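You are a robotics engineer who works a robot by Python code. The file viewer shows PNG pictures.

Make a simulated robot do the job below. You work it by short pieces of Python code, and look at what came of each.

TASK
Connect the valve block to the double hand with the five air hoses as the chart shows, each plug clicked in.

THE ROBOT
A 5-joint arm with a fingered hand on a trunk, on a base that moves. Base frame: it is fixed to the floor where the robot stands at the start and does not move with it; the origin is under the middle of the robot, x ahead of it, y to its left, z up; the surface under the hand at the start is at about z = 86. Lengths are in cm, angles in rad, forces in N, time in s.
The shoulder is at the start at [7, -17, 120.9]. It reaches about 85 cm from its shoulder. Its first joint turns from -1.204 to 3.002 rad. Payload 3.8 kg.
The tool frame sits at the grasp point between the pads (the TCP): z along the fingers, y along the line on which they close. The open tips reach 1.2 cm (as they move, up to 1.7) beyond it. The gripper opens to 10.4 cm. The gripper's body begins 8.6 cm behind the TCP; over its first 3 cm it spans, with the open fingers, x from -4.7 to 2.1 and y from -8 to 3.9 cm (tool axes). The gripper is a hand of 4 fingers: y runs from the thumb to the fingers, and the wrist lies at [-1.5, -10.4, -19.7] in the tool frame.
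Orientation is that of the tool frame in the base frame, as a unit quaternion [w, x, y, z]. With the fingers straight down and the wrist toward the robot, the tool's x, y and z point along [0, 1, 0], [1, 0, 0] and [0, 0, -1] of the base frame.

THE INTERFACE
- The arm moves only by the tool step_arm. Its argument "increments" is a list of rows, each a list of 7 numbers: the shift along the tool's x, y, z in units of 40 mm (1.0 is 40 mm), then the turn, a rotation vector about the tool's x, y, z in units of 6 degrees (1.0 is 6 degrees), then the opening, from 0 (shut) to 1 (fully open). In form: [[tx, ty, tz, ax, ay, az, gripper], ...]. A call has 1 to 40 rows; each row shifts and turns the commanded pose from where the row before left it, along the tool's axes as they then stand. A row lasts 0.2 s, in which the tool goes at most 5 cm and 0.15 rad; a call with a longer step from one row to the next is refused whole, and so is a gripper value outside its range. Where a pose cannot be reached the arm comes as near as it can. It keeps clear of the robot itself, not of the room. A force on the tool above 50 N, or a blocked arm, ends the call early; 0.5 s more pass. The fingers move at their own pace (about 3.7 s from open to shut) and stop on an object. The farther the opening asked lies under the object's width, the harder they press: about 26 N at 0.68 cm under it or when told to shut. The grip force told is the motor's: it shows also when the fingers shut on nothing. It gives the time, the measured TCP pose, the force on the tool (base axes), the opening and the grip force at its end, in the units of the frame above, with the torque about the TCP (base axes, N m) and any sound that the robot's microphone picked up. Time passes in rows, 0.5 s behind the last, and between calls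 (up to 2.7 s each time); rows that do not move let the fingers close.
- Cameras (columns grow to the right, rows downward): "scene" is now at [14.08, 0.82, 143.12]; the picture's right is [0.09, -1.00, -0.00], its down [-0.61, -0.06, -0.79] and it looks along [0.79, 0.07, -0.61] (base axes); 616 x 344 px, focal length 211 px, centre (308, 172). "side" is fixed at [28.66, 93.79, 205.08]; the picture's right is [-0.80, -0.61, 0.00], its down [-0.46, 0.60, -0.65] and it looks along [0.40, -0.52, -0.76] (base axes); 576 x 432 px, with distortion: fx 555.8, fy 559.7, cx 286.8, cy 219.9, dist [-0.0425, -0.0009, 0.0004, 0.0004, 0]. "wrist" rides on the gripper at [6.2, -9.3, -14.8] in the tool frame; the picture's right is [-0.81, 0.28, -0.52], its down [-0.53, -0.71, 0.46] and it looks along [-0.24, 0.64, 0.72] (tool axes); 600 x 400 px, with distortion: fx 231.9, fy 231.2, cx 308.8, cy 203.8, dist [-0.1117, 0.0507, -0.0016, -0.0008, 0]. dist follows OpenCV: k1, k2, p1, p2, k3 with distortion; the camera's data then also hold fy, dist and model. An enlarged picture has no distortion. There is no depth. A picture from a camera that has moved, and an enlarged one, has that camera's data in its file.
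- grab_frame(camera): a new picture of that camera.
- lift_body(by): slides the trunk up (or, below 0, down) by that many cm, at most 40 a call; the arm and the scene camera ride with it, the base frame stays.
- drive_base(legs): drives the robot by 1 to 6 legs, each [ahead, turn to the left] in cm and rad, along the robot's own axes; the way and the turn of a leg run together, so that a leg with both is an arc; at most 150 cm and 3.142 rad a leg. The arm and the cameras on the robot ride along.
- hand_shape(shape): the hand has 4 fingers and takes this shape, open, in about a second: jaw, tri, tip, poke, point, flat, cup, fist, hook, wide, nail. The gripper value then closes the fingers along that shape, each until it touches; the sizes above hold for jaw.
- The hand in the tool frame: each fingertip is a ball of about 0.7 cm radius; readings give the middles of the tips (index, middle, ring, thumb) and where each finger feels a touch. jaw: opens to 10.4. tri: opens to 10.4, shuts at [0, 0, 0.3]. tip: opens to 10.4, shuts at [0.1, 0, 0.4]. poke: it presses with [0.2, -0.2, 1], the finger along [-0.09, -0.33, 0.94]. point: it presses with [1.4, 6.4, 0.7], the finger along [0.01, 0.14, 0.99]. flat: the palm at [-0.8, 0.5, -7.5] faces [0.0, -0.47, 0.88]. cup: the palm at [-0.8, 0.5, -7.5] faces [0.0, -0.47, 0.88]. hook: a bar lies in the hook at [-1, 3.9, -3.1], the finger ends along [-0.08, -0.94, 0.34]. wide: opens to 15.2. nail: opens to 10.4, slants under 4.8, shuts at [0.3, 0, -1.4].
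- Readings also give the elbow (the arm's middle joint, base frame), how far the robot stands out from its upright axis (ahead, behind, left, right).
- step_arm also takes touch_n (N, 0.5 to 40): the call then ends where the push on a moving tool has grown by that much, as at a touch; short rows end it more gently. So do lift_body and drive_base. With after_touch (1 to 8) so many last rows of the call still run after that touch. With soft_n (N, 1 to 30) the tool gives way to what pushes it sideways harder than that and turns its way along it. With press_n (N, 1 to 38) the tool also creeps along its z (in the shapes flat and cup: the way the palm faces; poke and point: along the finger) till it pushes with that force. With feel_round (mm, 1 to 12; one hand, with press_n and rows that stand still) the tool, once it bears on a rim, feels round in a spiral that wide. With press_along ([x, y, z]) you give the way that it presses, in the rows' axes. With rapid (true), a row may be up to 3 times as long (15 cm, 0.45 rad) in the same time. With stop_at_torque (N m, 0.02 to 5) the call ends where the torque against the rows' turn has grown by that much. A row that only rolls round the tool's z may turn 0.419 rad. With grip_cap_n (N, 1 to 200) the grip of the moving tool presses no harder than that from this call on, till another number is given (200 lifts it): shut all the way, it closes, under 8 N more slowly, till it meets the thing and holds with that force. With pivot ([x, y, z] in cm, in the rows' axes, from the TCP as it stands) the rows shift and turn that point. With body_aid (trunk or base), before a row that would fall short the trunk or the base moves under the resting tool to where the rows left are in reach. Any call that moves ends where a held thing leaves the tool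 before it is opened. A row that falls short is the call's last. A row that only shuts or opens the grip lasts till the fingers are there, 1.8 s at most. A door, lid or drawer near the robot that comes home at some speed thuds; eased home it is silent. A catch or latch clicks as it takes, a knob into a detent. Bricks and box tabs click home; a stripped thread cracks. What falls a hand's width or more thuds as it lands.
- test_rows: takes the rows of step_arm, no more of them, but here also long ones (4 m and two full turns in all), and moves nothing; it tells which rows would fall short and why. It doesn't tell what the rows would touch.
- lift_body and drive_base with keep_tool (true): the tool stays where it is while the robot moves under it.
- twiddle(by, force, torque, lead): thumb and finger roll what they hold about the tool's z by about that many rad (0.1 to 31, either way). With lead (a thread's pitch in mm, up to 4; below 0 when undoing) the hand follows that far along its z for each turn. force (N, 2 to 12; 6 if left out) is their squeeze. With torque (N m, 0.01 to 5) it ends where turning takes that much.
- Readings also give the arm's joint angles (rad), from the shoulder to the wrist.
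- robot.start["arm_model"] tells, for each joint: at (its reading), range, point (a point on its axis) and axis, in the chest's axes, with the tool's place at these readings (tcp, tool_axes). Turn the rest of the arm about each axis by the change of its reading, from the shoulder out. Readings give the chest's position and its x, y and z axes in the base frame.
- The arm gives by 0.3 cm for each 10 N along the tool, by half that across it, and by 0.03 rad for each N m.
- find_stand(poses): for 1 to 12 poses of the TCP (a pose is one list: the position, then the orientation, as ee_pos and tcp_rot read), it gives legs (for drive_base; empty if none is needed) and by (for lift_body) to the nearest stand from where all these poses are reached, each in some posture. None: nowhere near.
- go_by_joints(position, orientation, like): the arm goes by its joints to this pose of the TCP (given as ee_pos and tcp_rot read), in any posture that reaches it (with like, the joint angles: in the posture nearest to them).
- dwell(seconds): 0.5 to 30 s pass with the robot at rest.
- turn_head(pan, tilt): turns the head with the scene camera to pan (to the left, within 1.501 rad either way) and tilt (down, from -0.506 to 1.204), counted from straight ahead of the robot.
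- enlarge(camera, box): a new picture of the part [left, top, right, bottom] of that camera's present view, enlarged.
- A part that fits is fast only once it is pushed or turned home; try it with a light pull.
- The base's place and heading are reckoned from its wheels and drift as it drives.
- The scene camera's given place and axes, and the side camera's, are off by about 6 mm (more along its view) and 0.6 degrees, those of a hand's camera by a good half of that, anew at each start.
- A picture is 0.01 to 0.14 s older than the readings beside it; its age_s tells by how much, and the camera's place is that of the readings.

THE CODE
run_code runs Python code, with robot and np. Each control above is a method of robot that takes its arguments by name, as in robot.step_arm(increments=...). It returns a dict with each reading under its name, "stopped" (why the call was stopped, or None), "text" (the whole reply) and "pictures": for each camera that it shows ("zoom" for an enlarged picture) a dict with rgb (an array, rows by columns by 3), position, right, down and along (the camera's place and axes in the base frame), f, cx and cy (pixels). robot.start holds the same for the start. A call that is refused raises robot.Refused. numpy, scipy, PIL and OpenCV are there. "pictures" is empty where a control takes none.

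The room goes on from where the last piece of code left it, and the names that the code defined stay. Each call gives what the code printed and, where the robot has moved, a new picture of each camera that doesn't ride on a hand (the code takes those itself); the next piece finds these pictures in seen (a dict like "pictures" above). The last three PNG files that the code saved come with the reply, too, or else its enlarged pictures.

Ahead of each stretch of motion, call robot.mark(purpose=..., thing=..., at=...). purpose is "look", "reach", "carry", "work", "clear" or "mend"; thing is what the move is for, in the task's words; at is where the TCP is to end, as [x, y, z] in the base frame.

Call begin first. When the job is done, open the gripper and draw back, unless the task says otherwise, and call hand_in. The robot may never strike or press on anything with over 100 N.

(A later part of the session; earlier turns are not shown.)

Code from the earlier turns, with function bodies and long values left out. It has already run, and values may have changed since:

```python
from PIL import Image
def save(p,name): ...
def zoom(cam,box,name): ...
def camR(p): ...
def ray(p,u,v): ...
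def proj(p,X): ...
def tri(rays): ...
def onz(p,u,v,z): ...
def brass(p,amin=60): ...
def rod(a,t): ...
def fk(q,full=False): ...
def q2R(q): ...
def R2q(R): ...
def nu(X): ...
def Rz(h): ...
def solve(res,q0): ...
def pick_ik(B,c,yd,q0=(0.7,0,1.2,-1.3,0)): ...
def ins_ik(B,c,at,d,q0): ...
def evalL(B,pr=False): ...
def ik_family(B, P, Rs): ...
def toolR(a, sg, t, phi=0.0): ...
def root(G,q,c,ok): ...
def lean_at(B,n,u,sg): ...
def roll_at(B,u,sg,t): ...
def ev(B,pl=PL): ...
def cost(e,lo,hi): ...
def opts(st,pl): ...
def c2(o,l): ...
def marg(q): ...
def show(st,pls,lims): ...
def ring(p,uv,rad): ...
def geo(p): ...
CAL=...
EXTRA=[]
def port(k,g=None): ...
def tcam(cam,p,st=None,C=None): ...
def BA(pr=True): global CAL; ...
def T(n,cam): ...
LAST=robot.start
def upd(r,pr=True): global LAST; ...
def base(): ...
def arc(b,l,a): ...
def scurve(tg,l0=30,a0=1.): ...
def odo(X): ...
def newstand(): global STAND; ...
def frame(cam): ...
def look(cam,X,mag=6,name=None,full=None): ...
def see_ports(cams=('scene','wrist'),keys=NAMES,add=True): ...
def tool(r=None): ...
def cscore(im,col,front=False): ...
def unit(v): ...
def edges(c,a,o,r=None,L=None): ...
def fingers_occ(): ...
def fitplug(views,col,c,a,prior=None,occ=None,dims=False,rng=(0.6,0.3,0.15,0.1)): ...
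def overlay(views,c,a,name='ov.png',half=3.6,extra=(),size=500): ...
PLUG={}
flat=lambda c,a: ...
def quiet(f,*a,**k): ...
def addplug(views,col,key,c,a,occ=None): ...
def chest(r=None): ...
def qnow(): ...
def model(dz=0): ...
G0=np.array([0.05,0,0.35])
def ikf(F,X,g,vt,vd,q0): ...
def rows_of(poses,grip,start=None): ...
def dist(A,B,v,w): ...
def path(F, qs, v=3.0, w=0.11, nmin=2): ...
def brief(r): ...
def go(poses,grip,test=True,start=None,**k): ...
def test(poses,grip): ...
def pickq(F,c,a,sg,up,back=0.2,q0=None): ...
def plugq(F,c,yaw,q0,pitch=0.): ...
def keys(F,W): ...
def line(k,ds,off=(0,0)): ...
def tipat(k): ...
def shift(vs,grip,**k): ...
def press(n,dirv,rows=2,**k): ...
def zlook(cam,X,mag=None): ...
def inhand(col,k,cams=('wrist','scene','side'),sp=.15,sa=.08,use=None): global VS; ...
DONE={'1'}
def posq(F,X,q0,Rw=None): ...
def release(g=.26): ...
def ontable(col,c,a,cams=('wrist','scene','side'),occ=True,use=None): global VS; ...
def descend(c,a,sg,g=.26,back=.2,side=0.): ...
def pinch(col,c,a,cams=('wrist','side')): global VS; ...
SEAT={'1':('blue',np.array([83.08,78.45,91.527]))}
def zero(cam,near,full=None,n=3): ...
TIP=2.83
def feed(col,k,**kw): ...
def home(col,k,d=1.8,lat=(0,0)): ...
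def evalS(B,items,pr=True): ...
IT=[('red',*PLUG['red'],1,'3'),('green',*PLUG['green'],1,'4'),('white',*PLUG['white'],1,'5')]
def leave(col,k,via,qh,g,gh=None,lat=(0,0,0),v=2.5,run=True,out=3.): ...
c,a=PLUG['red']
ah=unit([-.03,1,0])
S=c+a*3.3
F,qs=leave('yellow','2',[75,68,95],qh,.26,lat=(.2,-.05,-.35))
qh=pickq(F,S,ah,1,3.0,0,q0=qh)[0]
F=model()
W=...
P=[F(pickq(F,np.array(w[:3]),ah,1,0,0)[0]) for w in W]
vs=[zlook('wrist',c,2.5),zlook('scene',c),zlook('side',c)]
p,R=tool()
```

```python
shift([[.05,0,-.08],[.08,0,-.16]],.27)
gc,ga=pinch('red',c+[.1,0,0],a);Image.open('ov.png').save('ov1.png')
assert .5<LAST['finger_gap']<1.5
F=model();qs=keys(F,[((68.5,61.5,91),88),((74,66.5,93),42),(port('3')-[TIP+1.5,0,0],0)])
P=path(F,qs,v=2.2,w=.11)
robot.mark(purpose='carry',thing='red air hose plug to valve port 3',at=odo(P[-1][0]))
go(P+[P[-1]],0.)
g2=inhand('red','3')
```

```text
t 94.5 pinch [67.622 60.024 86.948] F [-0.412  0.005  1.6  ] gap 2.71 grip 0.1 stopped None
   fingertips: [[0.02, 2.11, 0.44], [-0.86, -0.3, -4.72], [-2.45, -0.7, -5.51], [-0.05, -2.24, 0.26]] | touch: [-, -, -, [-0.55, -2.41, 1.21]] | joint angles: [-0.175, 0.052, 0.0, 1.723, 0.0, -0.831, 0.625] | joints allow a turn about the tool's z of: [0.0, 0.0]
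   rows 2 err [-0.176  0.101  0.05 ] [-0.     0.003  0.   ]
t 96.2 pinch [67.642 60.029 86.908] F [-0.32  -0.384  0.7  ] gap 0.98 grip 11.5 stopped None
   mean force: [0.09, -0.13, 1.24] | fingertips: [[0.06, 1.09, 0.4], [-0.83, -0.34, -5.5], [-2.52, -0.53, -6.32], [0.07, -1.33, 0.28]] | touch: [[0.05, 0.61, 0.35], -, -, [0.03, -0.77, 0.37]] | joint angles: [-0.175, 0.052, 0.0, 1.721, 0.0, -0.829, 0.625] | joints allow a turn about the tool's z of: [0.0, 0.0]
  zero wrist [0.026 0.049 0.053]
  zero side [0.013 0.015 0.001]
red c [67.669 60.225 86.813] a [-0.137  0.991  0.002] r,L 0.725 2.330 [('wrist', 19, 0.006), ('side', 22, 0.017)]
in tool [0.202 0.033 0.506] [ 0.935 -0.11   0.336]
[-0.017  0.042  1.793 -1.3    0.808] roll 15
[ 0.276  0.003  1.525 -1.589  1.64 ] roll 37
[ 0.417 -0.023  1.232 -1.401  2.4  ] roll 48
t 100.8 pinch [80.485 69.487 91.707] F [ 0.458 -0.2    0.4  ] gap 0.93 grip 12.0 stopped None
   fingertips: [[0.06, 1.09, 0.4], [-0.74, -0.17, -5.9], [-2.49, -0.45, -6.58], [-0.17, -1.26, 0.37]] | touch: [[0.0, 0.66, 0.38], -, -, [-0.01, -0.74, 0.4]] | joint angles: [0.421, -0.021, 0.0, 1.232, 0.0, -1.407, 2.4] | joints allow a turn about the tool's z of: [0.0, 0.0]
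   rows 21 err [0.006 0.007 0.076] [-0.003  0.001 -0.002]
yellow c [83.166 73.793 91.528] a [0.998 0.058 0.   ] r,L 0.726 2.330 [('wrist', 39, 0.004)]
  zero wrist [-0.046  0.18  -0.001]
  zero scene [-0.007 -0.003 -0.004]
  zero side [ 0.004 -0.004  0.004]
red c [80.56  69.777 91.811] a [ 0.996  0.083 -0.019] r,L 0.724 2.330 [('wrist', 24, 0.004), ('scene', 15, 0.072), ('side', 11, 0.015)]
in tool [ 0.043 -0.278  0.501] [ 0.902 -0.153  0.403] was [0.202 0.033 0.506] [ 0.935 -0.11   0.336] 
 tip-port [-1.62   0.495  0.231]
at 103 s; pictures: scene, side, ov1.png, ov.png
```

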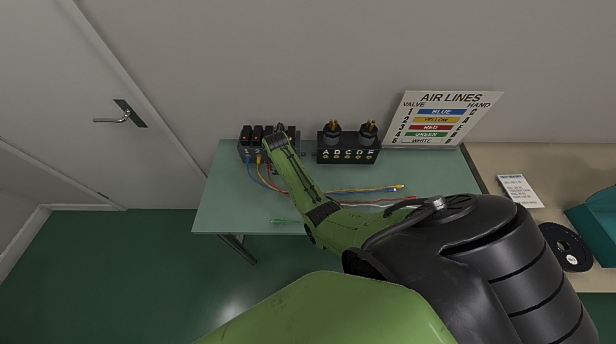

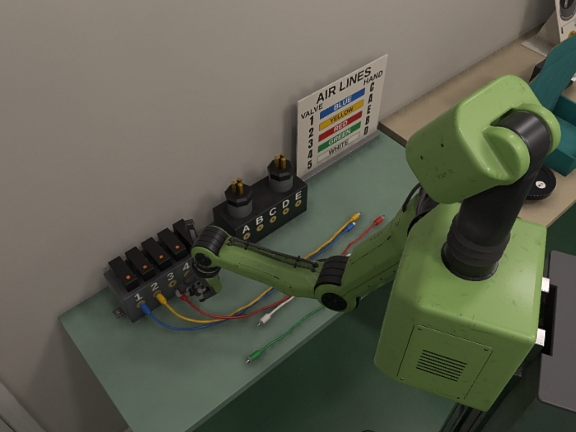

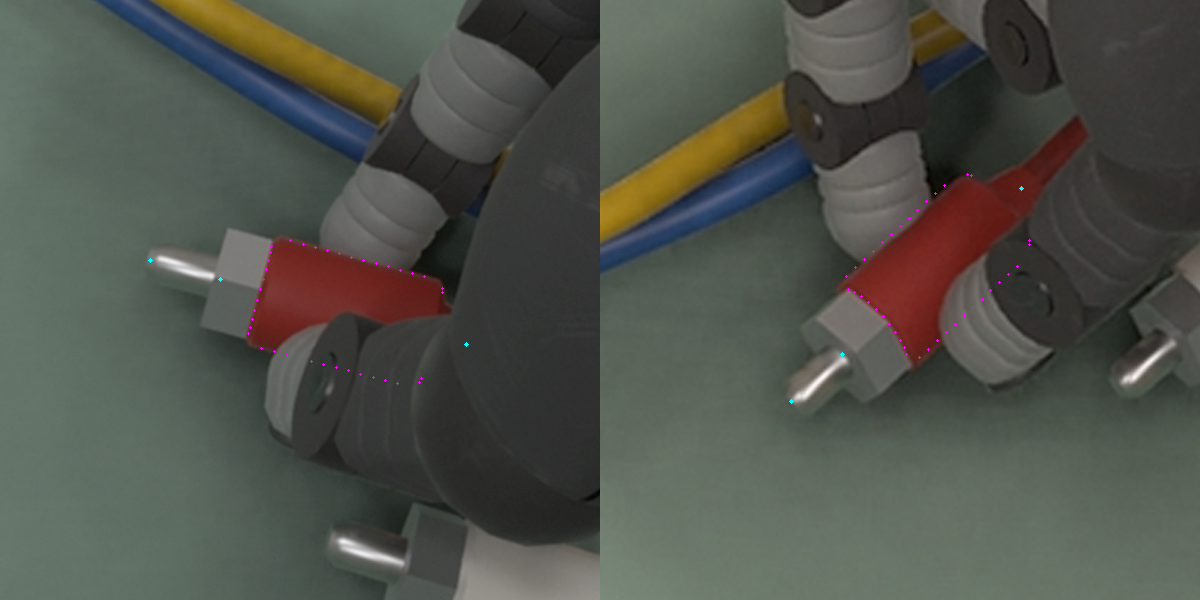

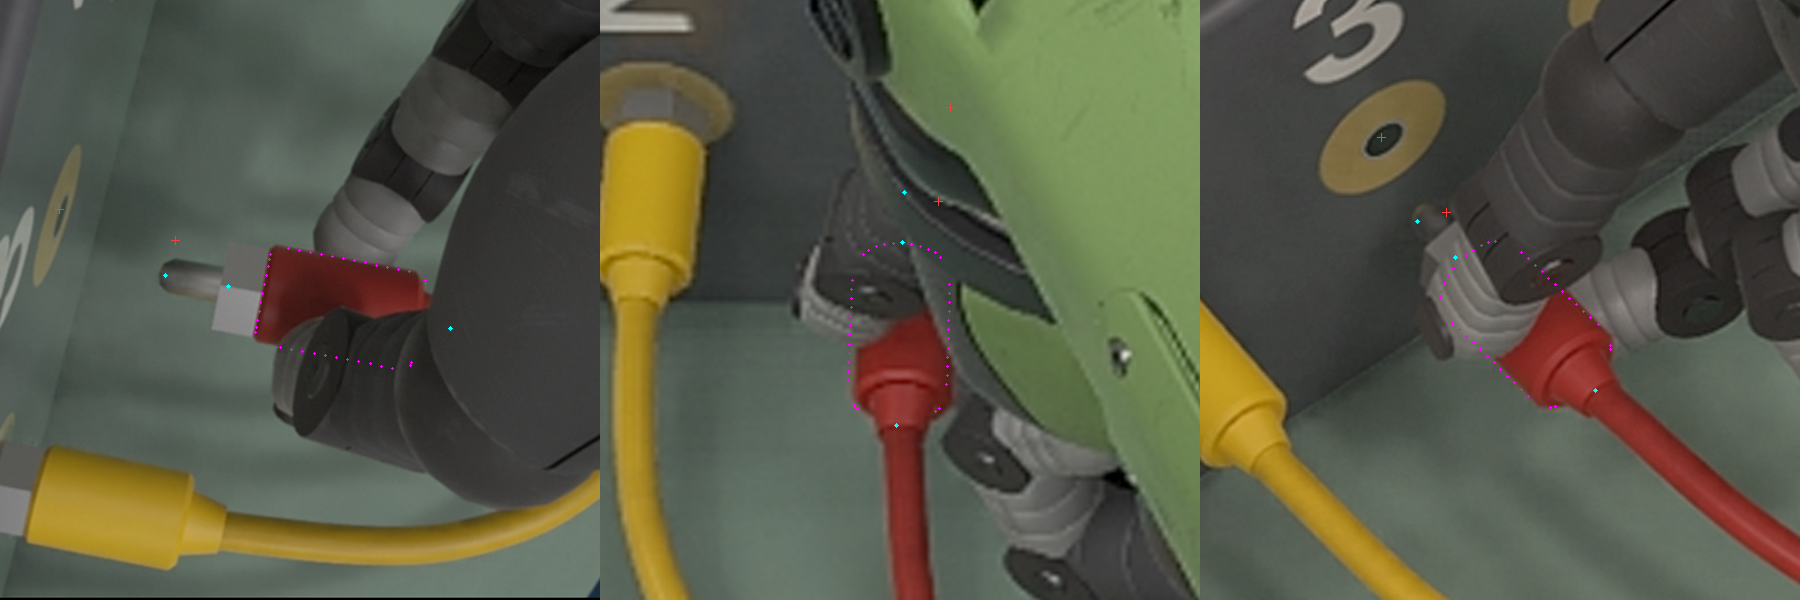

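```python
SEAT['2'][1][1]=port('2')[1]-.11
gc,ga=g2;gc,ga=inhand('red','3');p,R=tool();gc=gc+R.T@[0,-.02,.05]
g2=feed('red','3')
```

```text
yellow c [83.17  73.795 91.528] a [0.998 0.056 0.   ] r,L 0.726 2.330 [('wrist', 39, 0.004)]
  zero wrist [-0.064  0.121 -0.001]
  zero scene [-0.008 -0.003 -0.005]
  zero side [ 0.004 -0.005  0.004]
red c [80.645 69.729 91.673] a [ 0.998  0.058 -0.035] r,L 0.724 2.330 [('wrist', 24, 0.004), ('scene', 13, 0.037), ('side', 11, 0.014)]
in tool [ 0.117 -0.155  0.589] [ 0.909 -0.124  0.398] was [ 0.043 -0.278  0.501] [ 0.902 -0.153  0.403] 
 tip-port [-1.531  0.377  0.047]
t 109.6 pinch [82.637 69.206 91.649] F [-1.593  0.65   0.   ] gap 0.8 grip 23.0 stopped stopped in row 12: the force on the tool changed by as much as was asked; the commanded pose now lies on the row's line, as far along as the tool got
   fingertips: [[0.06, 1.09, 0.4], [-0.72, -0.24, -5.82], [-2.49, -0.45, -6.58], [-0.07, -1.13, 0.17]] | touch: [[0.02, 0.84, 0.38], -, -, [-0.02, -0.7, 0.34]] | joint angles: [0.442, -0.007, 0.0, 1.176, 0.0, -1.325, 2.454] | joints allow a turn about the tool's z of: [0.0, 0.0] | stopped in row 12: the force on the tool changed by as much as was asked; the commanded pose now lies on the row's line, as far along as the tool got
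   rows 12 err [-0.212 -0.098  0.146] [ 0.006 -0.006  0.001]
tip by arm [ 0.639 -0.095  0.169]
yellow c [83.151 73.784 91.528] a [0.999 0.054 0.   ] r,L 0.726 2.330 [('wrist', 39, 0.005)]
  zero wrist [-0.043  0.126 -0.001]
  zero scene [-0.006 -0.01  -0.001]
  zero side [-0.001  0.003 -0.002]
red c [82.532 69.453 91.442] a [0.999 0.032 0.033] r,L 0.725 2.330 [('wrist', 17, 0.003), ('scene', 13, 0.036), ('side', 15, 0.007)]
in tool [-0.176  0.011  0.602] [ 0.901 -0.165  0.402] was [ 0.131 -0.178  0.543] [ 0.909 -0.124  0.398] 
 tip-port [0.359 0.029 0.009]
at 110 s; pictures: scene, side, ov.png
```

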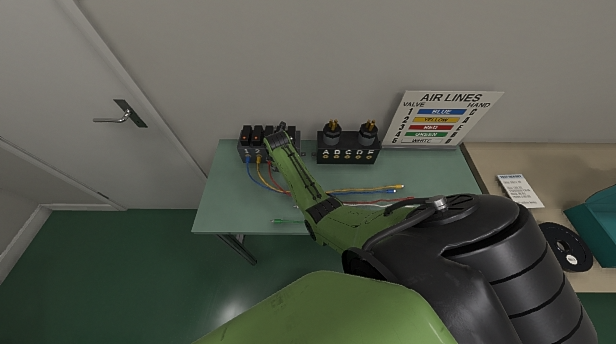

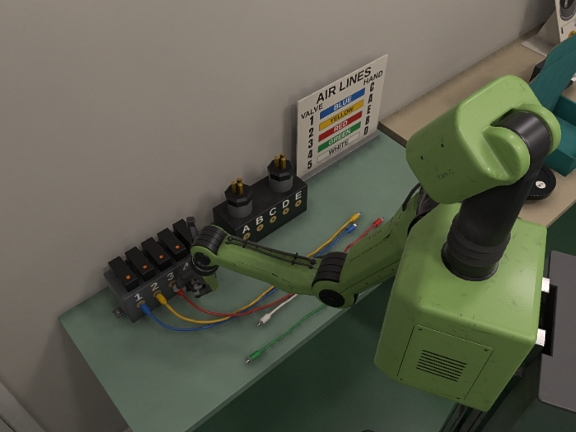

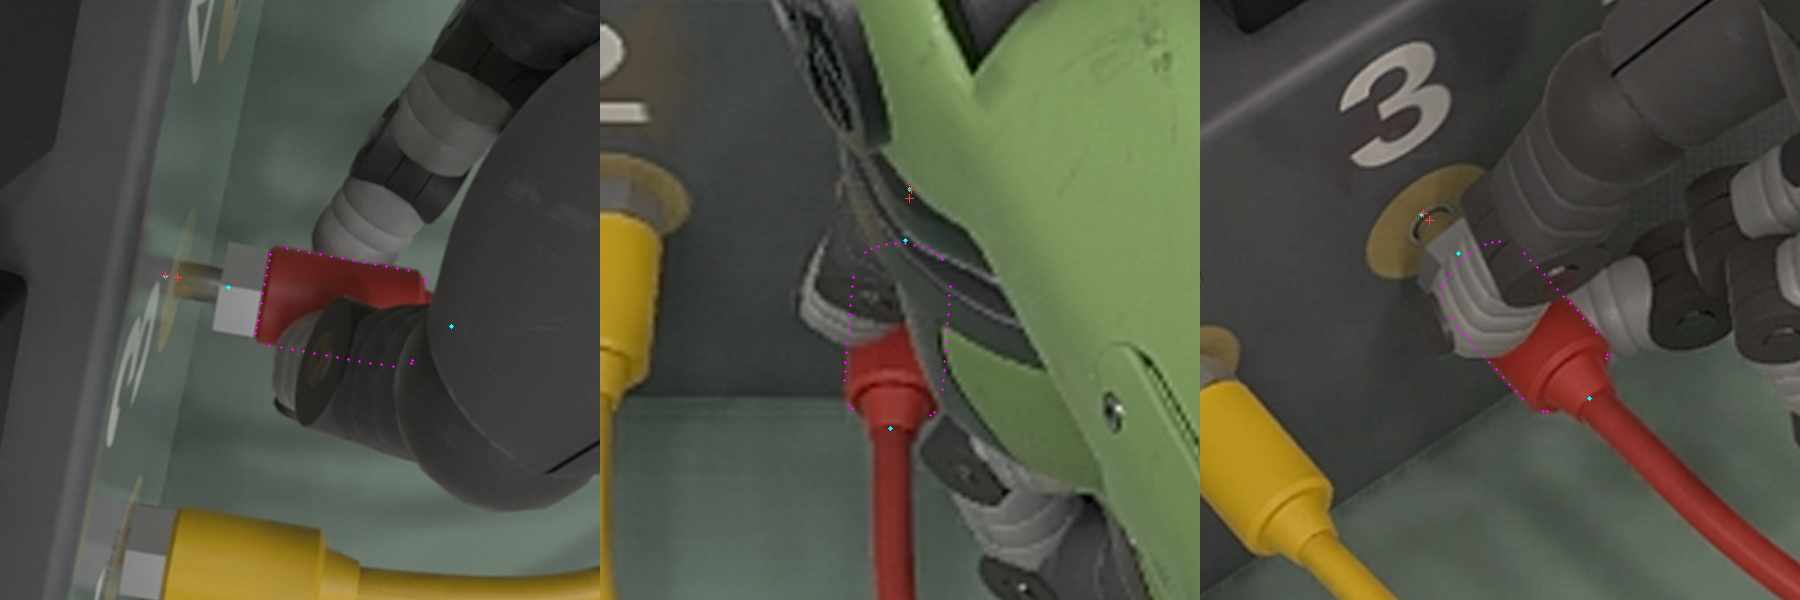

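```python
def pull(col,k,lat):
    robot.mark(purpose='work',thing=f'light pull on {col} plug in port {k}',at=LAST['ee_pos'])
    p,R=tool();d=[float(v) for v in R.T@(-np.array(lat))/4/2]
    r=upd(robot.step_arm(increments=[d+[0,0,0,0.]]*2+[[0,0,0,0,0,0,0.]]*5,press_n=4,press_along=[float(v) for v in R.T@[-1,0,0]]),False);brief(r)
def home(col,k,g2,d=1.6,comp=.35):
    p,R=tool();off=(port(k)-(p+R@g2[0]))*[0,1,1];off=np.clip(off,-.25,.25);cy=-comp*R[:,1]*[0,1,1];print('off',off,'comp',cy)
    r=shift([np.array([x,0,0])+off*min(1,x/.4)+cy*min(1,x/1.2) for x in np.linspace(.13,d,12)],0.,touch_n=20)
    ok='snap' in r['text'] or 'click' in r['text']
    if ok: pull(col,k,cy)
    print('SNAP' if ok else 'no snap');return ok
gc,ga=g2;ok=home('red','3',g2);g2=inhand('red','3',sp=.2,sa=.12)
```

```text
off [0.    0.062 0.085] comp [0.    0.225 0.265]
t 112.4 pinch [83.304 69.33  91.614] F [-10.704  -2.536   0.5  ] gap 0.74 grip 26.5 stopped None
   fingertips: [[0.15, 1.18, 0.42], [-0.81, -0.16, -5.9], [-2.48, -0.38, -6.55], [-0.1, -0.97, 0.22]] | touch: [[-0.02, 0.93, 0.5], -, -, [-0.09, -0.48, 0.39]] | joint angles: [0.49, -0.003, 0.0, 1.103, 0.0, -1.318, 2.45] | joints allow a turn about the tool's z of: [0.0, 0.0] | heard: snap
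   rows 12 err [-0.931 -0.159 -0.38 ] [-0.015  0.012 -0.001]
t 114.0 pinch [82.963 69.397 91.76 ] F [4.23  0.797 1.4  ] gap 0.66 grip 25.9 stopped None
   mean force: [5.03, -0.18, 1.0] | fingertips: [[0.09, 1.17, 0.37], [-0.81, -0.16, -5.9], [-2.48, -0.38, -6.55], [0.21, -1.09, 0.21]] | touch: [[0.07, 0.69, 0.43], -, -, [0.25, -0.72, 0.3]] | joint angles: [0.456, -0.007, 0.0, 1.159, 0.0, -1.319, 2.45] | joints allow a turn about the tool's z of: [0.0, 0.0]
SNAP
yellow c [83.146 73.812 91.528] a [0.999 0.054 0.   ] r,L 0.726 2.330 [('wrist', 39, 0.004)]
  zero wrist [-0.044  0.098 -0.001]
  zero scene [ 0.002  0.005 -0.   ]
  zero side [ 0.004 -0.002  0.003]
red c [83.138 69.645 91.572] a [ 0.997 -0.046 -0.06 ] r,L 0.725 2.330 [('wrist', 21, 0.004), ('scene', 12, 0.069), ('side', 16, 0.012)]
in tool [ 0.082 -0.037  0.704] [ 0.912 -0.04   0.408] was [-0.176  0.011  0.602] [ 0.901 -0.165  0.402] 
 tip-port [ 0.96  -0.    -0.124]
at 114 s; pictures: scene, side, ov.png
```

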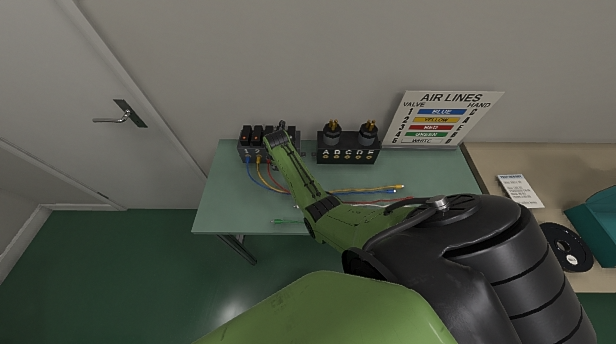

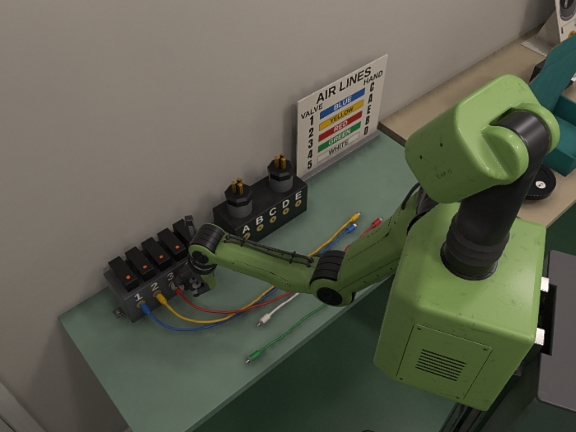

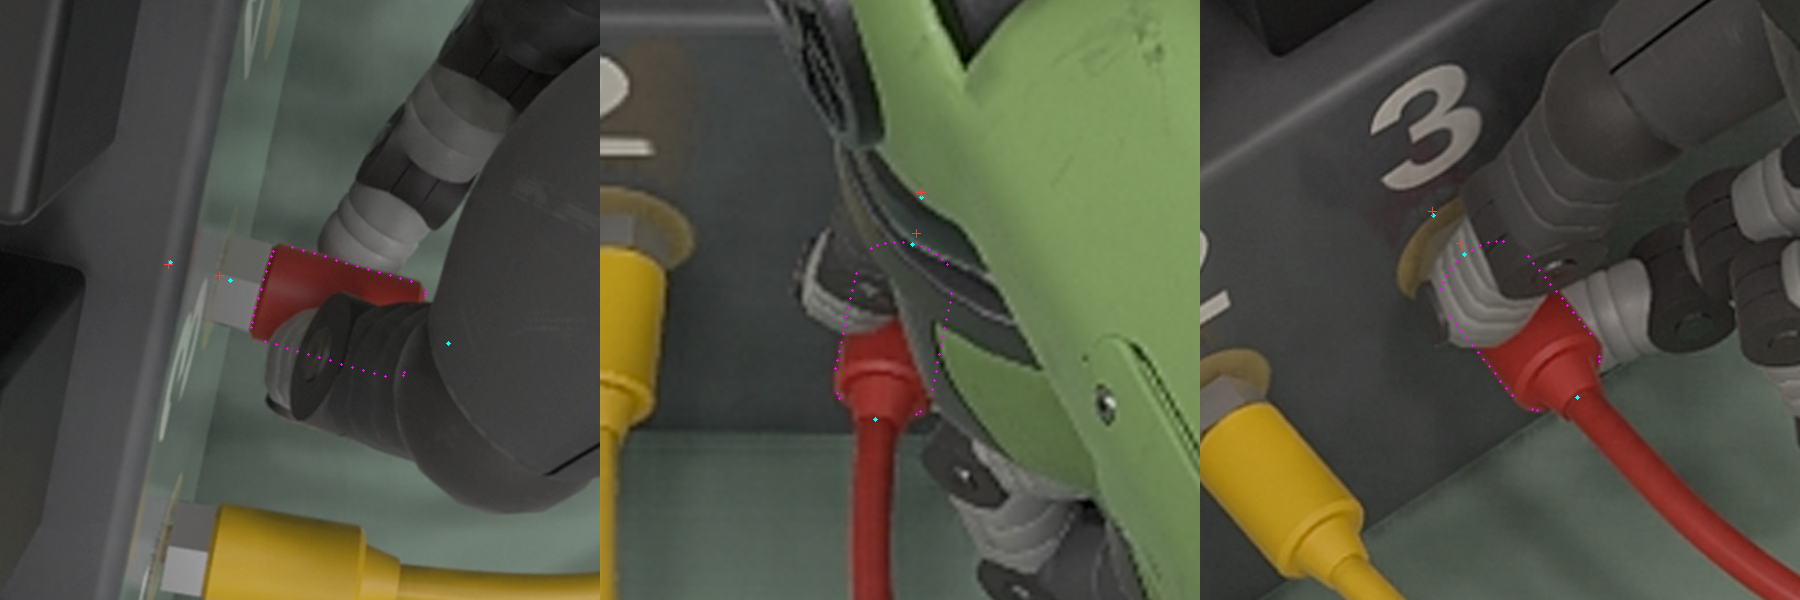

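```python
DONE.add('3');SEAT['3']=('red',np.array([83.1,port('3')[1]-.11,91.527]))
c,a=ontable('green',*PLUG['green'],cams=('scene','side'),occ=False)
F=model();qh=pickq(F,c,a,1,2.5,q0=np.array([-.37,-.14,1.8,-.64,.58]))[0]
F,qs=leave('red','3',[71,65,96],qh,.26)
qh=pickq(F,c,a,1,2.5,q0=qh)[0];P=path(F,qs+[qh],v=2.5,w=.12);test(P,.26)
robot.mark(purpose='reach',thing='green air hose, valve end plug',at=odo(c))
r=go(P,.26);assert not r['stopped']
descend(c,a,1)
gc,ga=pinch('green',c,a)
```

```text
zero scene [ 0.001  0.004 -0.   ]
  zero side [ 0.005 -0.001  0.004]
green c [58.884 64.675 86.671] a [ 0.001  1.    -0.001] r,L 0.725 2.330 [('scene', 39, 0.006), ('side', 39, 0.007)]
t 116.2 pinch [83.058 69.429 91.83 ] F [-0.871  0.205 -0.2  ] gap 3.08 grip 0.1 stopped None
   mean force: [0.67, -0.66, -0.15] | fingertips: [[0.06, 2.11, 0.41], [-0.92, -0.38, -4.96], [-2.53, -0.74, -5.66], [-0.02, -2.18, 0.25]] | joint angles: [0.457, -0.007, 0.0, 1.157, 0.0, -1.319, 2.45] | joints allow a turn about the tool's z of: [0.0, 0.0]
would fall short: row 17, 18, 19 (row 17: the arm would meet the robot's body; short by 1.1 cm and 0.07 rad; no clear posture reaches the last pose from here; with body_aid the robot looks for a place from which the rows are in reach)
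fingertips at the last pose, as now bent (base frame): [[74.3, 49.2, 89.0], [71.1, 46.5, 93.2], [70.4, 44.8, 93.0], [70.1, 50.1, 89.1]]
t 120.0 pinch [60.284 64.295 91.086] F [ 0.727 -0.033  0.3  ] gap 2.97 grip 0.1 stopped None
   fingertips: [[0.03, 2.01, 0.34], [-0.83, -0.46, -4.75], [-2.53, -0.74, -5.66], [-0.02, -2.18, 0.25]] | joint angles: [-0.337, -0.117, 0.0, 1.951, 0.0, -0.883, 0.773] | out of reach, approached as far as the arm can: row 17 (row 17: the arm would meet the robot's body; short by 1.0 cm and 0.07 rad) | joints allow a turn about the tool's z of: [0.0, 0.0]
   rows 19 err [ 1.408 -0.197  1.9  ] [ 0.061  0.128 -0.12 ]
Traceback (most recent call last):
  File "code50", line 9, in <module>
    descend(c,a,1)
    ~~~~~~~^^^^^^^
  File "code31", line 7, in descend
    return go(P,g,touch_n=2.0)
  File "code18", line 49, in go
    r=upd(robot.step_arm(increments=rows,**k),False);brief(r);p,R=tool()
          ~~~~~~~~~~~~~~^^^^^^^^^^^^^^^^^^^^^
Refused: row 1 steps farther than a row can; nothing moved
at 120 s; pictures: scene, side, ov.png
```

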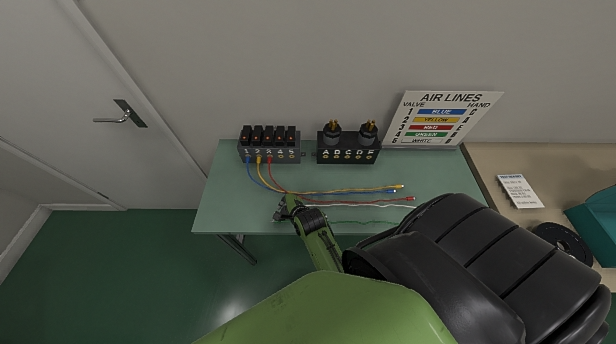

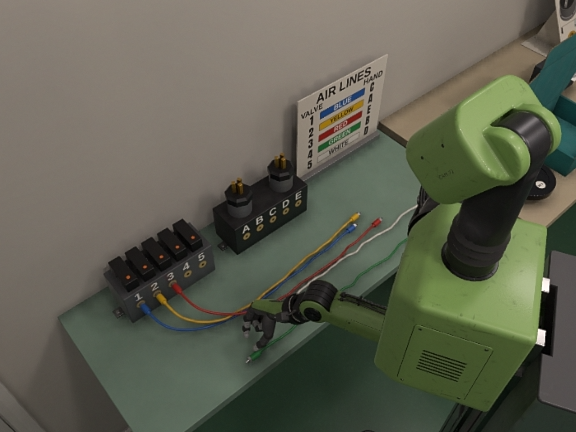

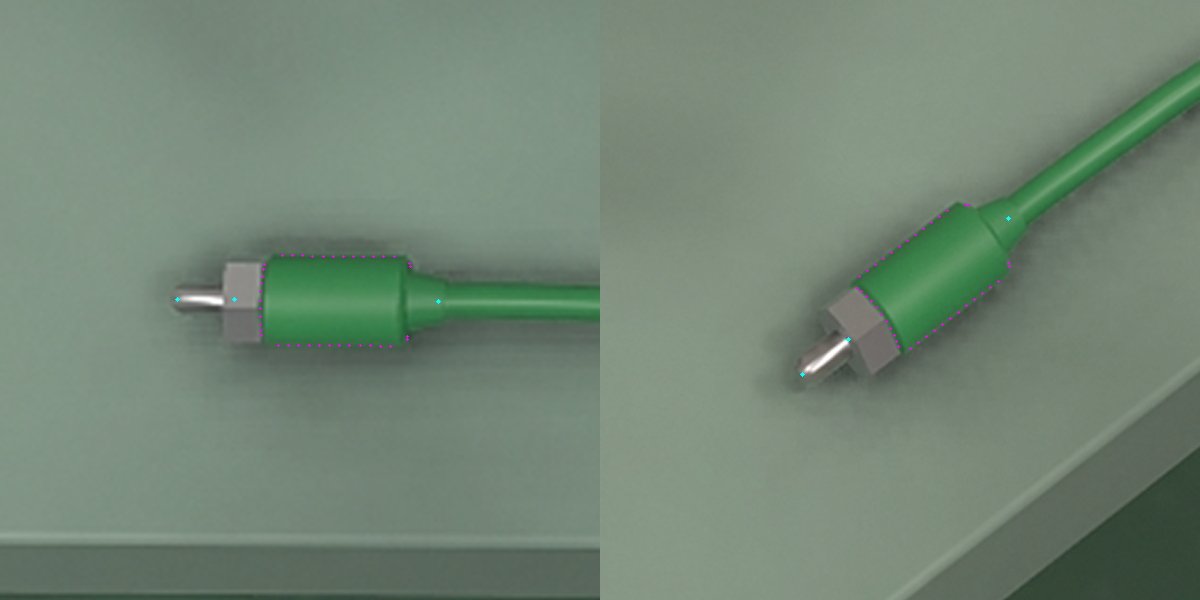

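```python
robot.mark(purpose='reach',thing='green air hose, valve end plug',at=odo(c))
r=upd(robot.drive_base(legs=[[0,0.12]],keep_tool=True));newstand()
see_ports(('scene','wrist'),keys='45ABCDE');BA();print(base(),tool()[0])
F=model();qh,e=pickq(F,c,a,1,2.0);print(qh,e);P=path(F,[qh],v=1.5,w=.1)
test(P+[F(pickq(F,c,a,1,h)[0]) for h in(1,0)],.26);Image.open('ov.png').resize((60,30)).save('t.png')
```

```text
clock: 120.5
ee_pos: [73.91, 48.94, 91.36]
tcp_rot: [-0.215, 0.795, 0.532, 0.196]
force: [-0.2, -0.4, 0.9]
wrist_torque: [0.02, 0.0, -0.01]
finger_gap: 2.97
gripper_force: 0.0
shape: tip
fingertips: [[0.03, 2.01, 0.34], [-0.83, -0.46, -4.75], [-2.53, -0.74, -5.66], [-0.02, -2.18, 0.25]]
joint angles: [-0.337, -0.117, 0.0, 1.951, 0.0, -0.885, 0.777]
elbow: [34.55, 34.0, 109.83]
trunk travel left (down, up): [-88.1, 5.9]
robot x, y, heading: [32.15, 46.96, 0.275]
stands out: [44.6, 27.2, 30.9, 30.9]
chest position: [32.26, 46.56, 142.82]
chest axes: [[0.9631, 0.2691, 0.0], [-0.2691, 0.9631, 0.0001], [0.0, -0.0001, 1.0]]
head pan, tilt: [-0.499, 1.0]
cut short: leg 1
scene [('4', [0.01, -0.01]), ('5', [0.0, -0.0]), ('A', [-0.01, -0.01]), ('B', [-0.01, -0.02]), ('C', [-0.01, -0.0]), ('D', [0.0, -0.0]), ('E', [-0.0, -0.01])]
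wrist [('4', [0.04, 0.08]), ('5', [0.02, 0.08])]
scene [ 0.612  0.188  0.838  0.003  0.007 -0.004] n 41 rms 0.015 max 0.036
side [-0.195  0.016  0.355  0.001 -0.004 -0.002] n 21 rms 0.010 max 0.028
wrist [-0.007  0.023 -0.025 -0.009 -0.002  0.   ] n 32 rms 0.033 max 0.081
g [91.487  4.495 14.021 86.687] [0.06  0.005 0.019 0.056] stand [-0.43  -0.535  0.232] [0.093 0.139 0.002]
[20.081 52.551  0.507] [60.272 64.064 91.36 ]
[-0.383 -0.147  1.872 -0.688  0.571] 1.820832326372535e-14
would fall short: row 1, 2, 3, 4, 5 (row 1: the arm would meet the robot's body; short by 0.4 cm and 0.035 rad; the last pose is in reach with the trunk moved by 5.0 cm; with body_aid the robot looks for a place from which the rows are in reach)
fingertips at the last pose, as now bent (base frame): [[74.7, 49.2, 86.6], [71.6, 46.6, 90.7], [70.8, 44.9, 90.6], [70.6, 50.2, 86.7]]
at 121 s; pictures: scene, side, t.png
```

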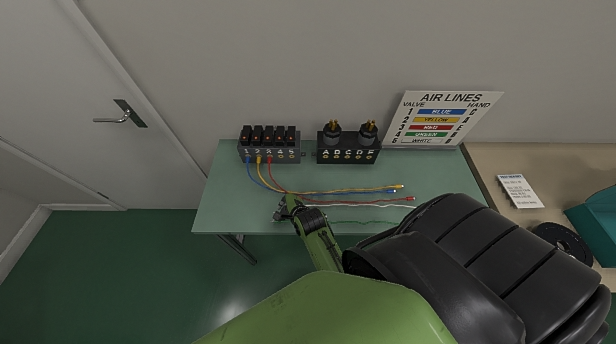

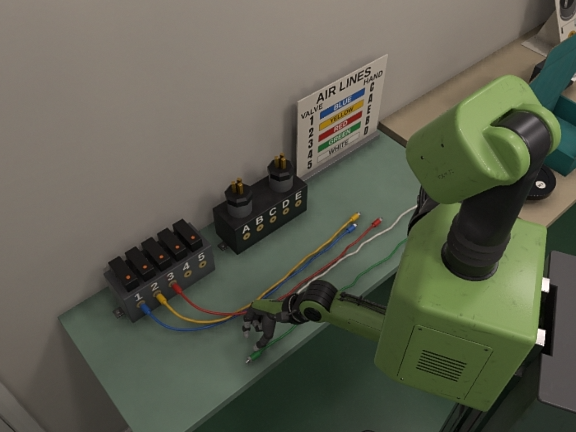

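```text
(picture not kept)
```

```python
r=upd(robot.drive_base(legs=[[0,0.1]]),False);brief(r);newstand()
see_ports(('scene','wrist'),keys='45ABCDE');BA();print(base(),tool()[0])
c,a=ontable('green',c,a,cams=('scene','side'))
def ok_rows(P,g):
    t=robot.test_rows(increments=rows_of(P,g))['text'].split('\n')[0];print(t);return t.startswith('every')
F=model();qh,e=pickq(F,c,a,1,2.0);print(qh,e);P=path(F,[qh],v=1.5,w=.1)
assert ok_rows(P+[F(pickq(F,c,a,1,h)[0]) for h in(1,0)],.26)
go(P,.26);descend(c,a,1)
gc,ga=pinch('green',c,a)
```

```text
t 121.7 pinch [58.975 68.273 91.047] F [ 0.658  0.258 -0.4  ] gap 2.97 grip 0.1 stopped None
   fingertips: [[0.03, 2.01, 0.34], [-0.83, -0.46, -4.75], [-2.53, -0.74, -5.66], [-0.02, -2.18, 0.25]] | joint angles: [-0.337, -0.117, 0.0, 1.951, 0.0, -0.885, 0.777]
scene [('4', [-0.03, -0.01]), ('5', [-0.03, -0.0]), ('A', [-0.05, -0.0]), ('B', [-0.04, -0.0]), ('C', [-0.04, -0.0]), ('D', [-0.04, 0.0]), ('E', [-0.03, 0.0])]
wrist [('4', [-0.09, 0.06]), ('5', [-0.11, 0.05])]
scene [ 0.614  0.146  0.846  0.002  0.007 -0.005] n 48 rms 0.016 max 0.041
side [-0.211  0.018  0.334  0.001 -0.005 -0.002] n 21 rms 0.011 max 0.027
wrist [-0.05   0.043 -0.022 -0.008 -0.001  0.   ] n 34 rms 0.033 max 0.080
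g [91.467  4.497 14.023 86.683] [0.058 0.005 0.018 0.056] stand [-0.478 -0.566  0.231] [0.091 0.134 0.002]
[20.198 51.949  0.6  ] [58.986 67.984 91.31 ]
  zero scene [-0.008  0.007 -0.006]
  zero side [0.01  0.012 0.001]
green c [58.859 64.695 86.679] a [0.031 1.    0.   ] r,L 0.725 2.330 [('scene', 10, 0.01), ('side', 6, 0.01)]
[-0.446 -0.039  1.883 -0.58   0.813] 5.276401840987406e-13
would fall short: row 1, 2, 3, 4, 5, 6, 7 (row 1: the arm would meet the robot's body; short by 0.5 cm and 0.017 rad; no clear posture reaches the last pose from here; it does with the base -10.0 cm ahead and 0.0 to the left; it does with the tool turned by [-0.279, 0.384, 0.209] rad about the base axes; with body_aid the robot looks for a place from which the rows are in reach)
Traceback (most recent call last):
  File "code52", line 8, in <module>
    assert ok_rows(P+[F(pickq(F,c,a,1,h)[0]) for h in(1,0)],.26)
           ~~~~~~~^^^^^^^^^^^^^^^^^^^^^^^^^^^^^^^^^^^^^^^^^^^^^^
AssertionError
at 122 s; pictures: scene, side, ov.png
```

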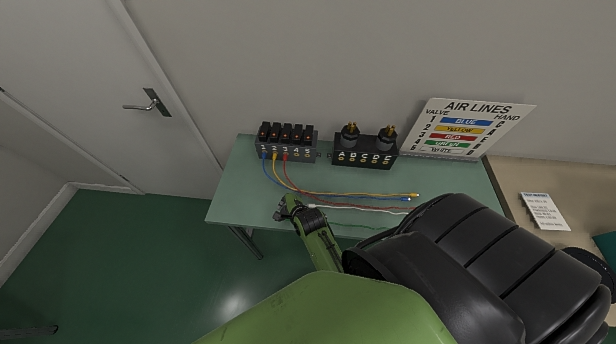

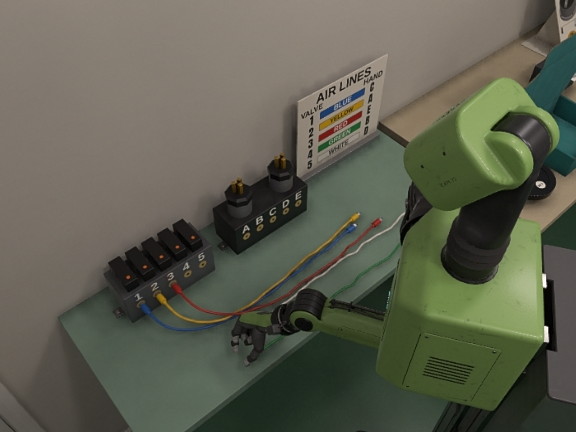

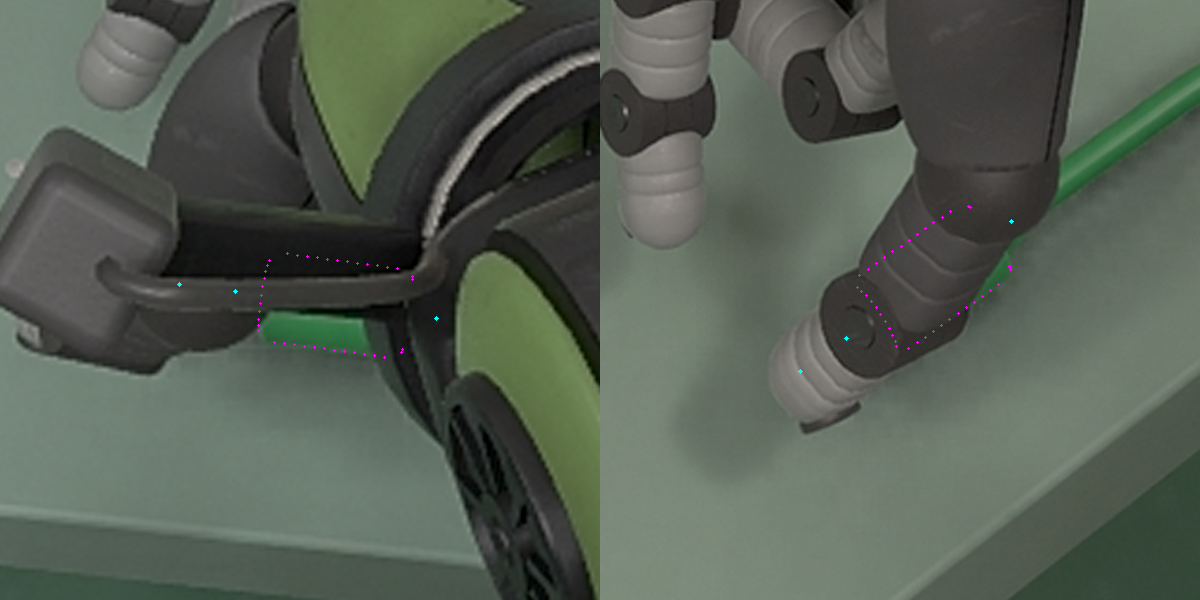

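```python
a=unit([0.001,1,0]);F=model()
def free(q):
    q0=qnow();mid=np.array([0.1,max(q[1],0.),q[2],q[3],q[4]])
    qs=[q0+(np.array([0.1,0,1.7,-.9,.8])-q0)*w for w in(.33,.66,1)];qs+=[qs[-1]+(mid-qs[-1])*w for w in np.linspace(.125,1,8)];qs+=[mid+(np.array(q)-mid)*w for w in np.linspace(1/24,1,24)]
    t=robot.test_rows(increments=rows_of([F(x) for x in qs],.26))['text'].split('\n')[0]
    if t.startswith('every'): return None
    import re;i=int(re.search(r'row (\d+)',t).group(1));return qs[i-1].round(2),t[t.find('('):][:70]
for q2 in(-.2,-.1,0,.1,.2,.3,.45,.6,.8,1.0,1.2):
    print(q2,free([-1.0,q2,1.7,-.8,.8]))
IT=[('green',c,a,1,'4'),('white',[64.5,57.6,86.7],[0,1,0],1,'5')];b=base()
for d,z in[(0,148),(-3,142.9),(-5,142.9),(-7,142.9),(-4,147)]:
    bb=arc(b,d,0);print(d,z,bb);evalS((*bb,z),IT)
```

```text
-0.2 (array([-0.36, -0.08,  1.7 , -0.8 ,  0.8 ]), "(row 21: the arm would meet the robot's body; short by 1.7 cm and 0.01")
-0.1 (array([-0.36, -0.04,  1.7 , -0.8 ,  0.8 ]), "(row 21: the arm would meet the robot's body; short by 1.8 cm and 0.03")
0 (array([-0.95,  0.  ,  1.7 , -0.8 ,  0.8 ]), "(row 34: the arm would meet the robot's body; short by 1.1 cm and 0.01")
0.1 None
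0.2 None
0.3 None
0.45 None
0.6 None
0.8 None
1.0 None
1.2 None
0 148 [20.198 51.949  0.6  ]
   gre [-0.35 -0.05  1.59 -0.4   0.76] 0.0 lean 33 | [ 0.28  0.13  1.15 -0.97  2.57] 0.0 roll 51
   whi [-0.32  0.15  1.61 -0.55  0.84] 0.0 lean 24 | [ 0.31  0.19  1.16 -1.19  2.4 ] 0.0 roll 39
-3 142.9 [17.723 50.255  0.6  ]
   gre [-0.32 -0.05  1.75 -0.59  0.76] 0.0 lean 33 | [ 0.35  0.13  1.22 -1.11  2.57] 0.0 roll 51
   whi [-0.27  0.16  1.77 -0.77  0.84] 0.0 lean 23 | [ 0.41  0.19  1.2  -1.35  2.36] 0.0 roll 38
-5 142.9 [16.072 49.125  0.6  ]
   gre [-0.27 -0.05  1.71 -0.6   0.77] 0.0 lean 33 | [ 0.42  0.12  1.12 -1.07  2.56] 0.0 roll 52
   whi [-0.21  0.15  1.72 -0.78  0.82] 0.0 lean 22 | [ 0.48  0.19  1.08 -1.31  2.35] 0.0 roll 39
-7 142.9 [14.422 47.996  0.6  ]
   gre [-0.21 -0.04  1.66 -0.61  0.77] 0.0 lean 33 | [ 0.49  0.12  0.99 -1.01  2.56] 0.0 roll 52
   whi [-0.15  0.14  1.67 -0.79  0.81] 0.0 lean 22 | [ 0.56  0.18  0.95 -1.25  2.34] 0.0 roll 39
-4 147 [16.898 49.69   0.6  ]
   gre [-0.26 -0.04  1.55 -0.46  0.77] 0.0 lean 33 | [ 0.41  0.12  0.98 -0.92  2.56] 0.0 roll 52
   whi [-0.21  0.14  1.57 -0.62  0.82] 0.0 lean 23 | [ 0.46  0.18  0.97 -1.16  2.37] 0.0 roll 40
at 122 s; pictures: scene, side
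```

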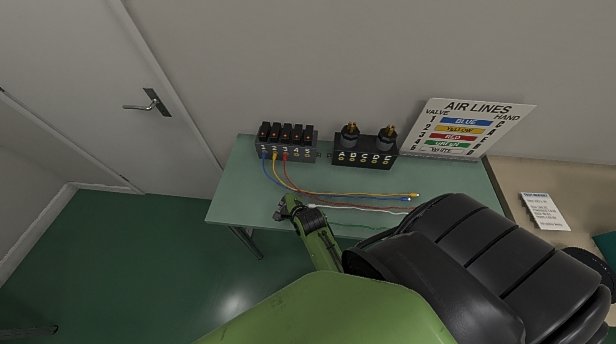

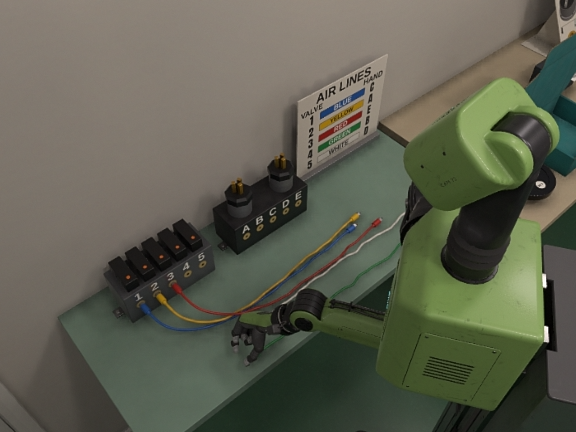

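```python
r=upd(robot.drive_base(legs=[[-5.5,0.02]]),False);brief(r);newstand()
see_ports(('scene','wrist'),keys='45ABCDE');BA(False);print(base(),tool()[0],CAL['g'])
F=model();qh,e=pickq(F,c,a,1,2.3);print(qh,e);P=path(F,[qh],v=1.5,w=.1)
assert ok_rows(P+[F(pickq(F,c,a,1,h)[0]) for h in(1,0)],.26)
go(P,.26);descend(c,a,1)
gc,ga=pinch('green',c,a)
```

```text
t 123.3 pinch [53.933 65.752 91.147] F [ 0.933  0.836 -0.3  ] gap 2.97 grip 0.2 stopped None
   fingertips: [[0.03, 2.01, 0.34], [-0.83, -0.46, -4.75], [-2.53, -0.74, -5.66], [-0.02, -2.18, 0.25]] | joint angles: [-0.337, -0.117, 0.0, 1.953, 0.0, -0.885, 0.777]
scene [('4', [0.06, 0.01]), ('5', [0.04, 0.02]), ('A', [0.02, 0.02]), ('B', [0.02, 0.02]), ('C', [0.03, 0.03]), ('D', [0.04, 0.03]), ('E', [0.03, 0.03])]
wrist [('4', [0.26, 0.06]), ('5', [0.26, 0.06])]
[15.876 48.937  0.622] [54.005 65.591 91.41 ] [91.448  4.498 14.015 86.681]
[-0.284 -0.011  1.798 -0.673  0.816] 4.503733033748405e-14
every row is in reach
t 125.0 pinch [58.947 64.389 88.976] F [-0.991  0.281 -0.4  ] gap 2.97 grip 0.1 stopped None
   fingertips: [[0.03, 2.01, 0.34], [-0.83, -0.46, -4.75], [-2.53, -0.74, -5.66], [-0.02, -2.18, 0.25]] | joint angles: [-0.286, -0.009, 0.0, 1.798, 0.0, -0.668, 0.819] | joints allow a turn about the tool's z of: [0.0, 0.0]
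   rows 6 err [ 0.087 -0.107 -0.004] [ 0.002 -0.004 -0.002]
t 127.2 pinch [58.764 64.675 86.996] F [-0.487 -0.114  1.2  ] gap 3.0 grip 0.1 stopped stopped in row 9: the force on the tool changed by as much as was asked; the commanded pose now lies on the row's line, as far along as the tool got
   fingertips: [[0.03, 2.01, 0.34], [-0.83, -0.46, -4.75], [-2.53, -0.74, -5.66], [-0.02, -2.18, 0.25]] | touch: [-, -, -, [-0.49, -2.29, 1.16]] | joint angles: [-0.269, -0.014, 0.0, 1.719, 0.0, -0.613, 0.817] | joints allow a turn about the tool's z of: [0.0, 0.0] | stopped in row 9: the force on the tool changed by as much as was asked; the commanded pose now lies on the row's line, as far along as the tool got
   rows 10 err [-0.093  0.18   0.416] [ 0.004  0.005 -0.002]
t 129.1 pinch [58.78  64.648 86.985] F [-0.968  0.183  0.4  ] gap 1.25 grip 11.7 stopped None
   mean force: [-0.24, 0.14, 0.59] | fingertips: [[0.03, 1.15, 0.4], [-0.72, -0.32, -5.44], [-2.56, -0.52, -6.15], [0.01, -1.14, 0.14]] | touch: [[0.11, 0.78, 0.49], -, -, [-0.03, -0.69, 0.36]] | joint angles: [-0.269, -0.014, 0.0, 1.717, 0.0, -0.613, 0.817] | joints allow a turn about the tool's z of: [0.0, 0.0]
  zero wrist [-0.     0.032 -0.016]
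  zero side [0.009 0.009 0.   ]
green c [58.942 64.708 86.839] a [-0.067  0.998 -0.004] r,L 0.725 2.330 [('wrist', 18, 0.006), ('side', 17, 0.029)]
in tool [0.021 0.163 0.504] [ 0.83  -0.069  0.553]
at 129 s; pictures: scene, side, ov.png
```

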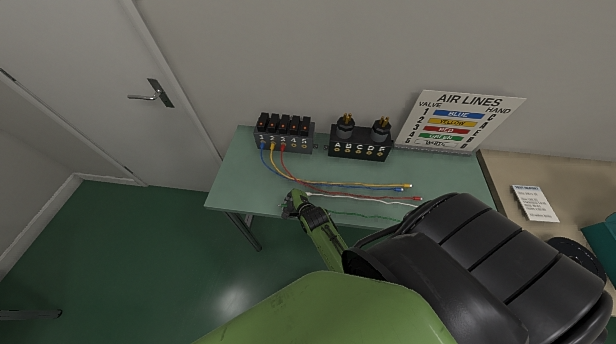

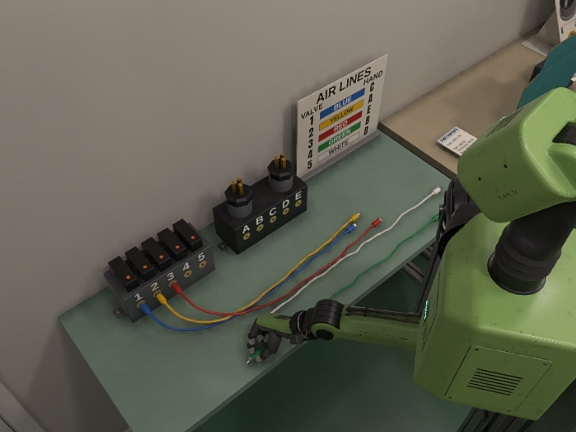

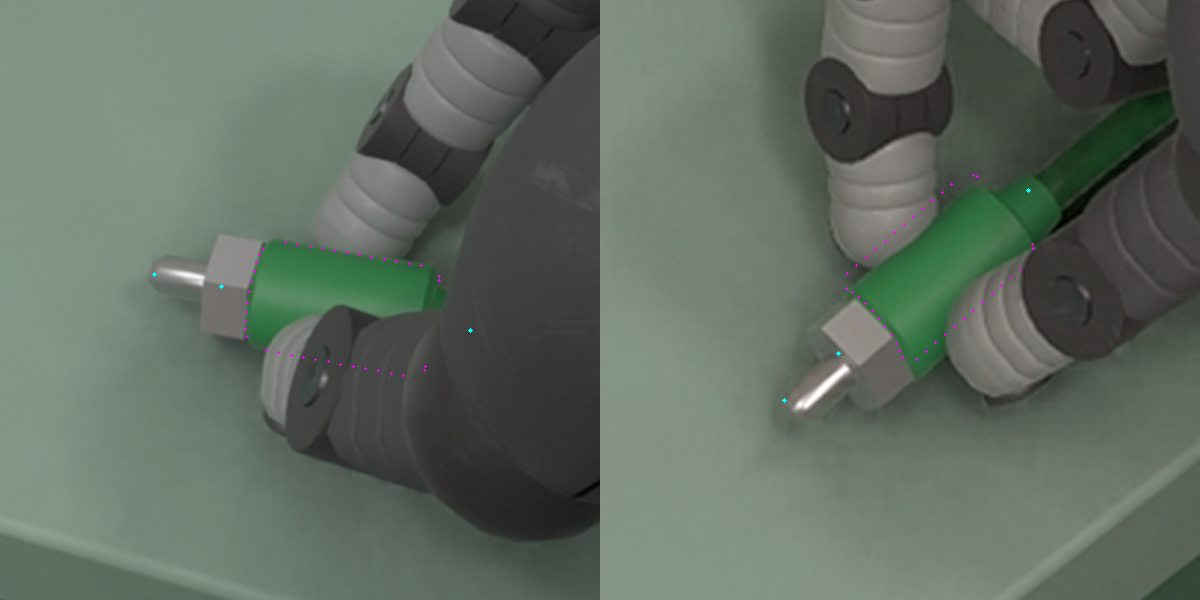

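```python
EXTRA.append(lambda C:[(C['g'][0]-91.52)/.01]);BA(False)
for k in SEAT: SEAT[k][1][2]=CAL['g'][0]
gc=np.array([0.05,0,0.62]);ga=unit([.82,-.07,.57])
F=model();qs=keys(F,[((61.5,65,92),80),((70,65,96),40),(port('4')-[TIP+1.5,0,0],0)])
P=path(F,qs,v=2.2,w=.11);assert ok_rows(P,0)
robot.mark(purpose='carry',thing='green air hose plug to valve port 4',at=odo(P[-1][0]))
go(P+[P[-1]],0.)
g2=inhand('green','4')
```

```text
[-0.149  0.025  1.875 -1.091  1.155] roll 16
[ 0.106  0.096  1.776 -1.448  1.93 ] roll 36
[ 0.324  0.127  1.284 -1.176  2.665] roll 53
every row is in reach
t 133.6 pinch [80.532 64.587 91.661] F [-0.029 -0.315  0.1  ] gap 1.34 grip 12.3 stopped None
   fingertips: [[0.23, 1.24, 0.44], [-0.85, -0.25, -5.92], [-2.52, -0.37, -6.62], [0.08, -1.26, 0.22]] | touch: [[0.09, 0.81, 0.42], -, -, [0.13, -0.64, 0.37]] | joint angles: [0.321, 0.129, 0.0, 1.292, 0.0, -1.176, 2.66] | joints allow a turn about the tool's z of: [0.0, 0.0]
   rows 21 err [ 0.017 -0.256  0.   ] [-0.003 -0.003  0.007]
  zero wrist [-0.102  0.213 -0.01 ]
  zero scene [ 0.005 -0.006  0.005]
  zero side [0.006 0.009 0.001]
green c [80.602 64.915 91.531] a [ 0.997 -0.015  0.079] r,L 0.725 2.330 [('wrist', 20, 0.007), ('scene', 0, None), ('side', 14, 0.022)]
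in tool [-0.091 -0.1    0.666] [ 0.85  -0.116  0.514] was [0.05 0.   0.62] [ 0.819 -0.07   0.569] 
 tip-port [-1.577 -0.14   0.236]
at 136 s; pictures: scene, side, ov.png
```

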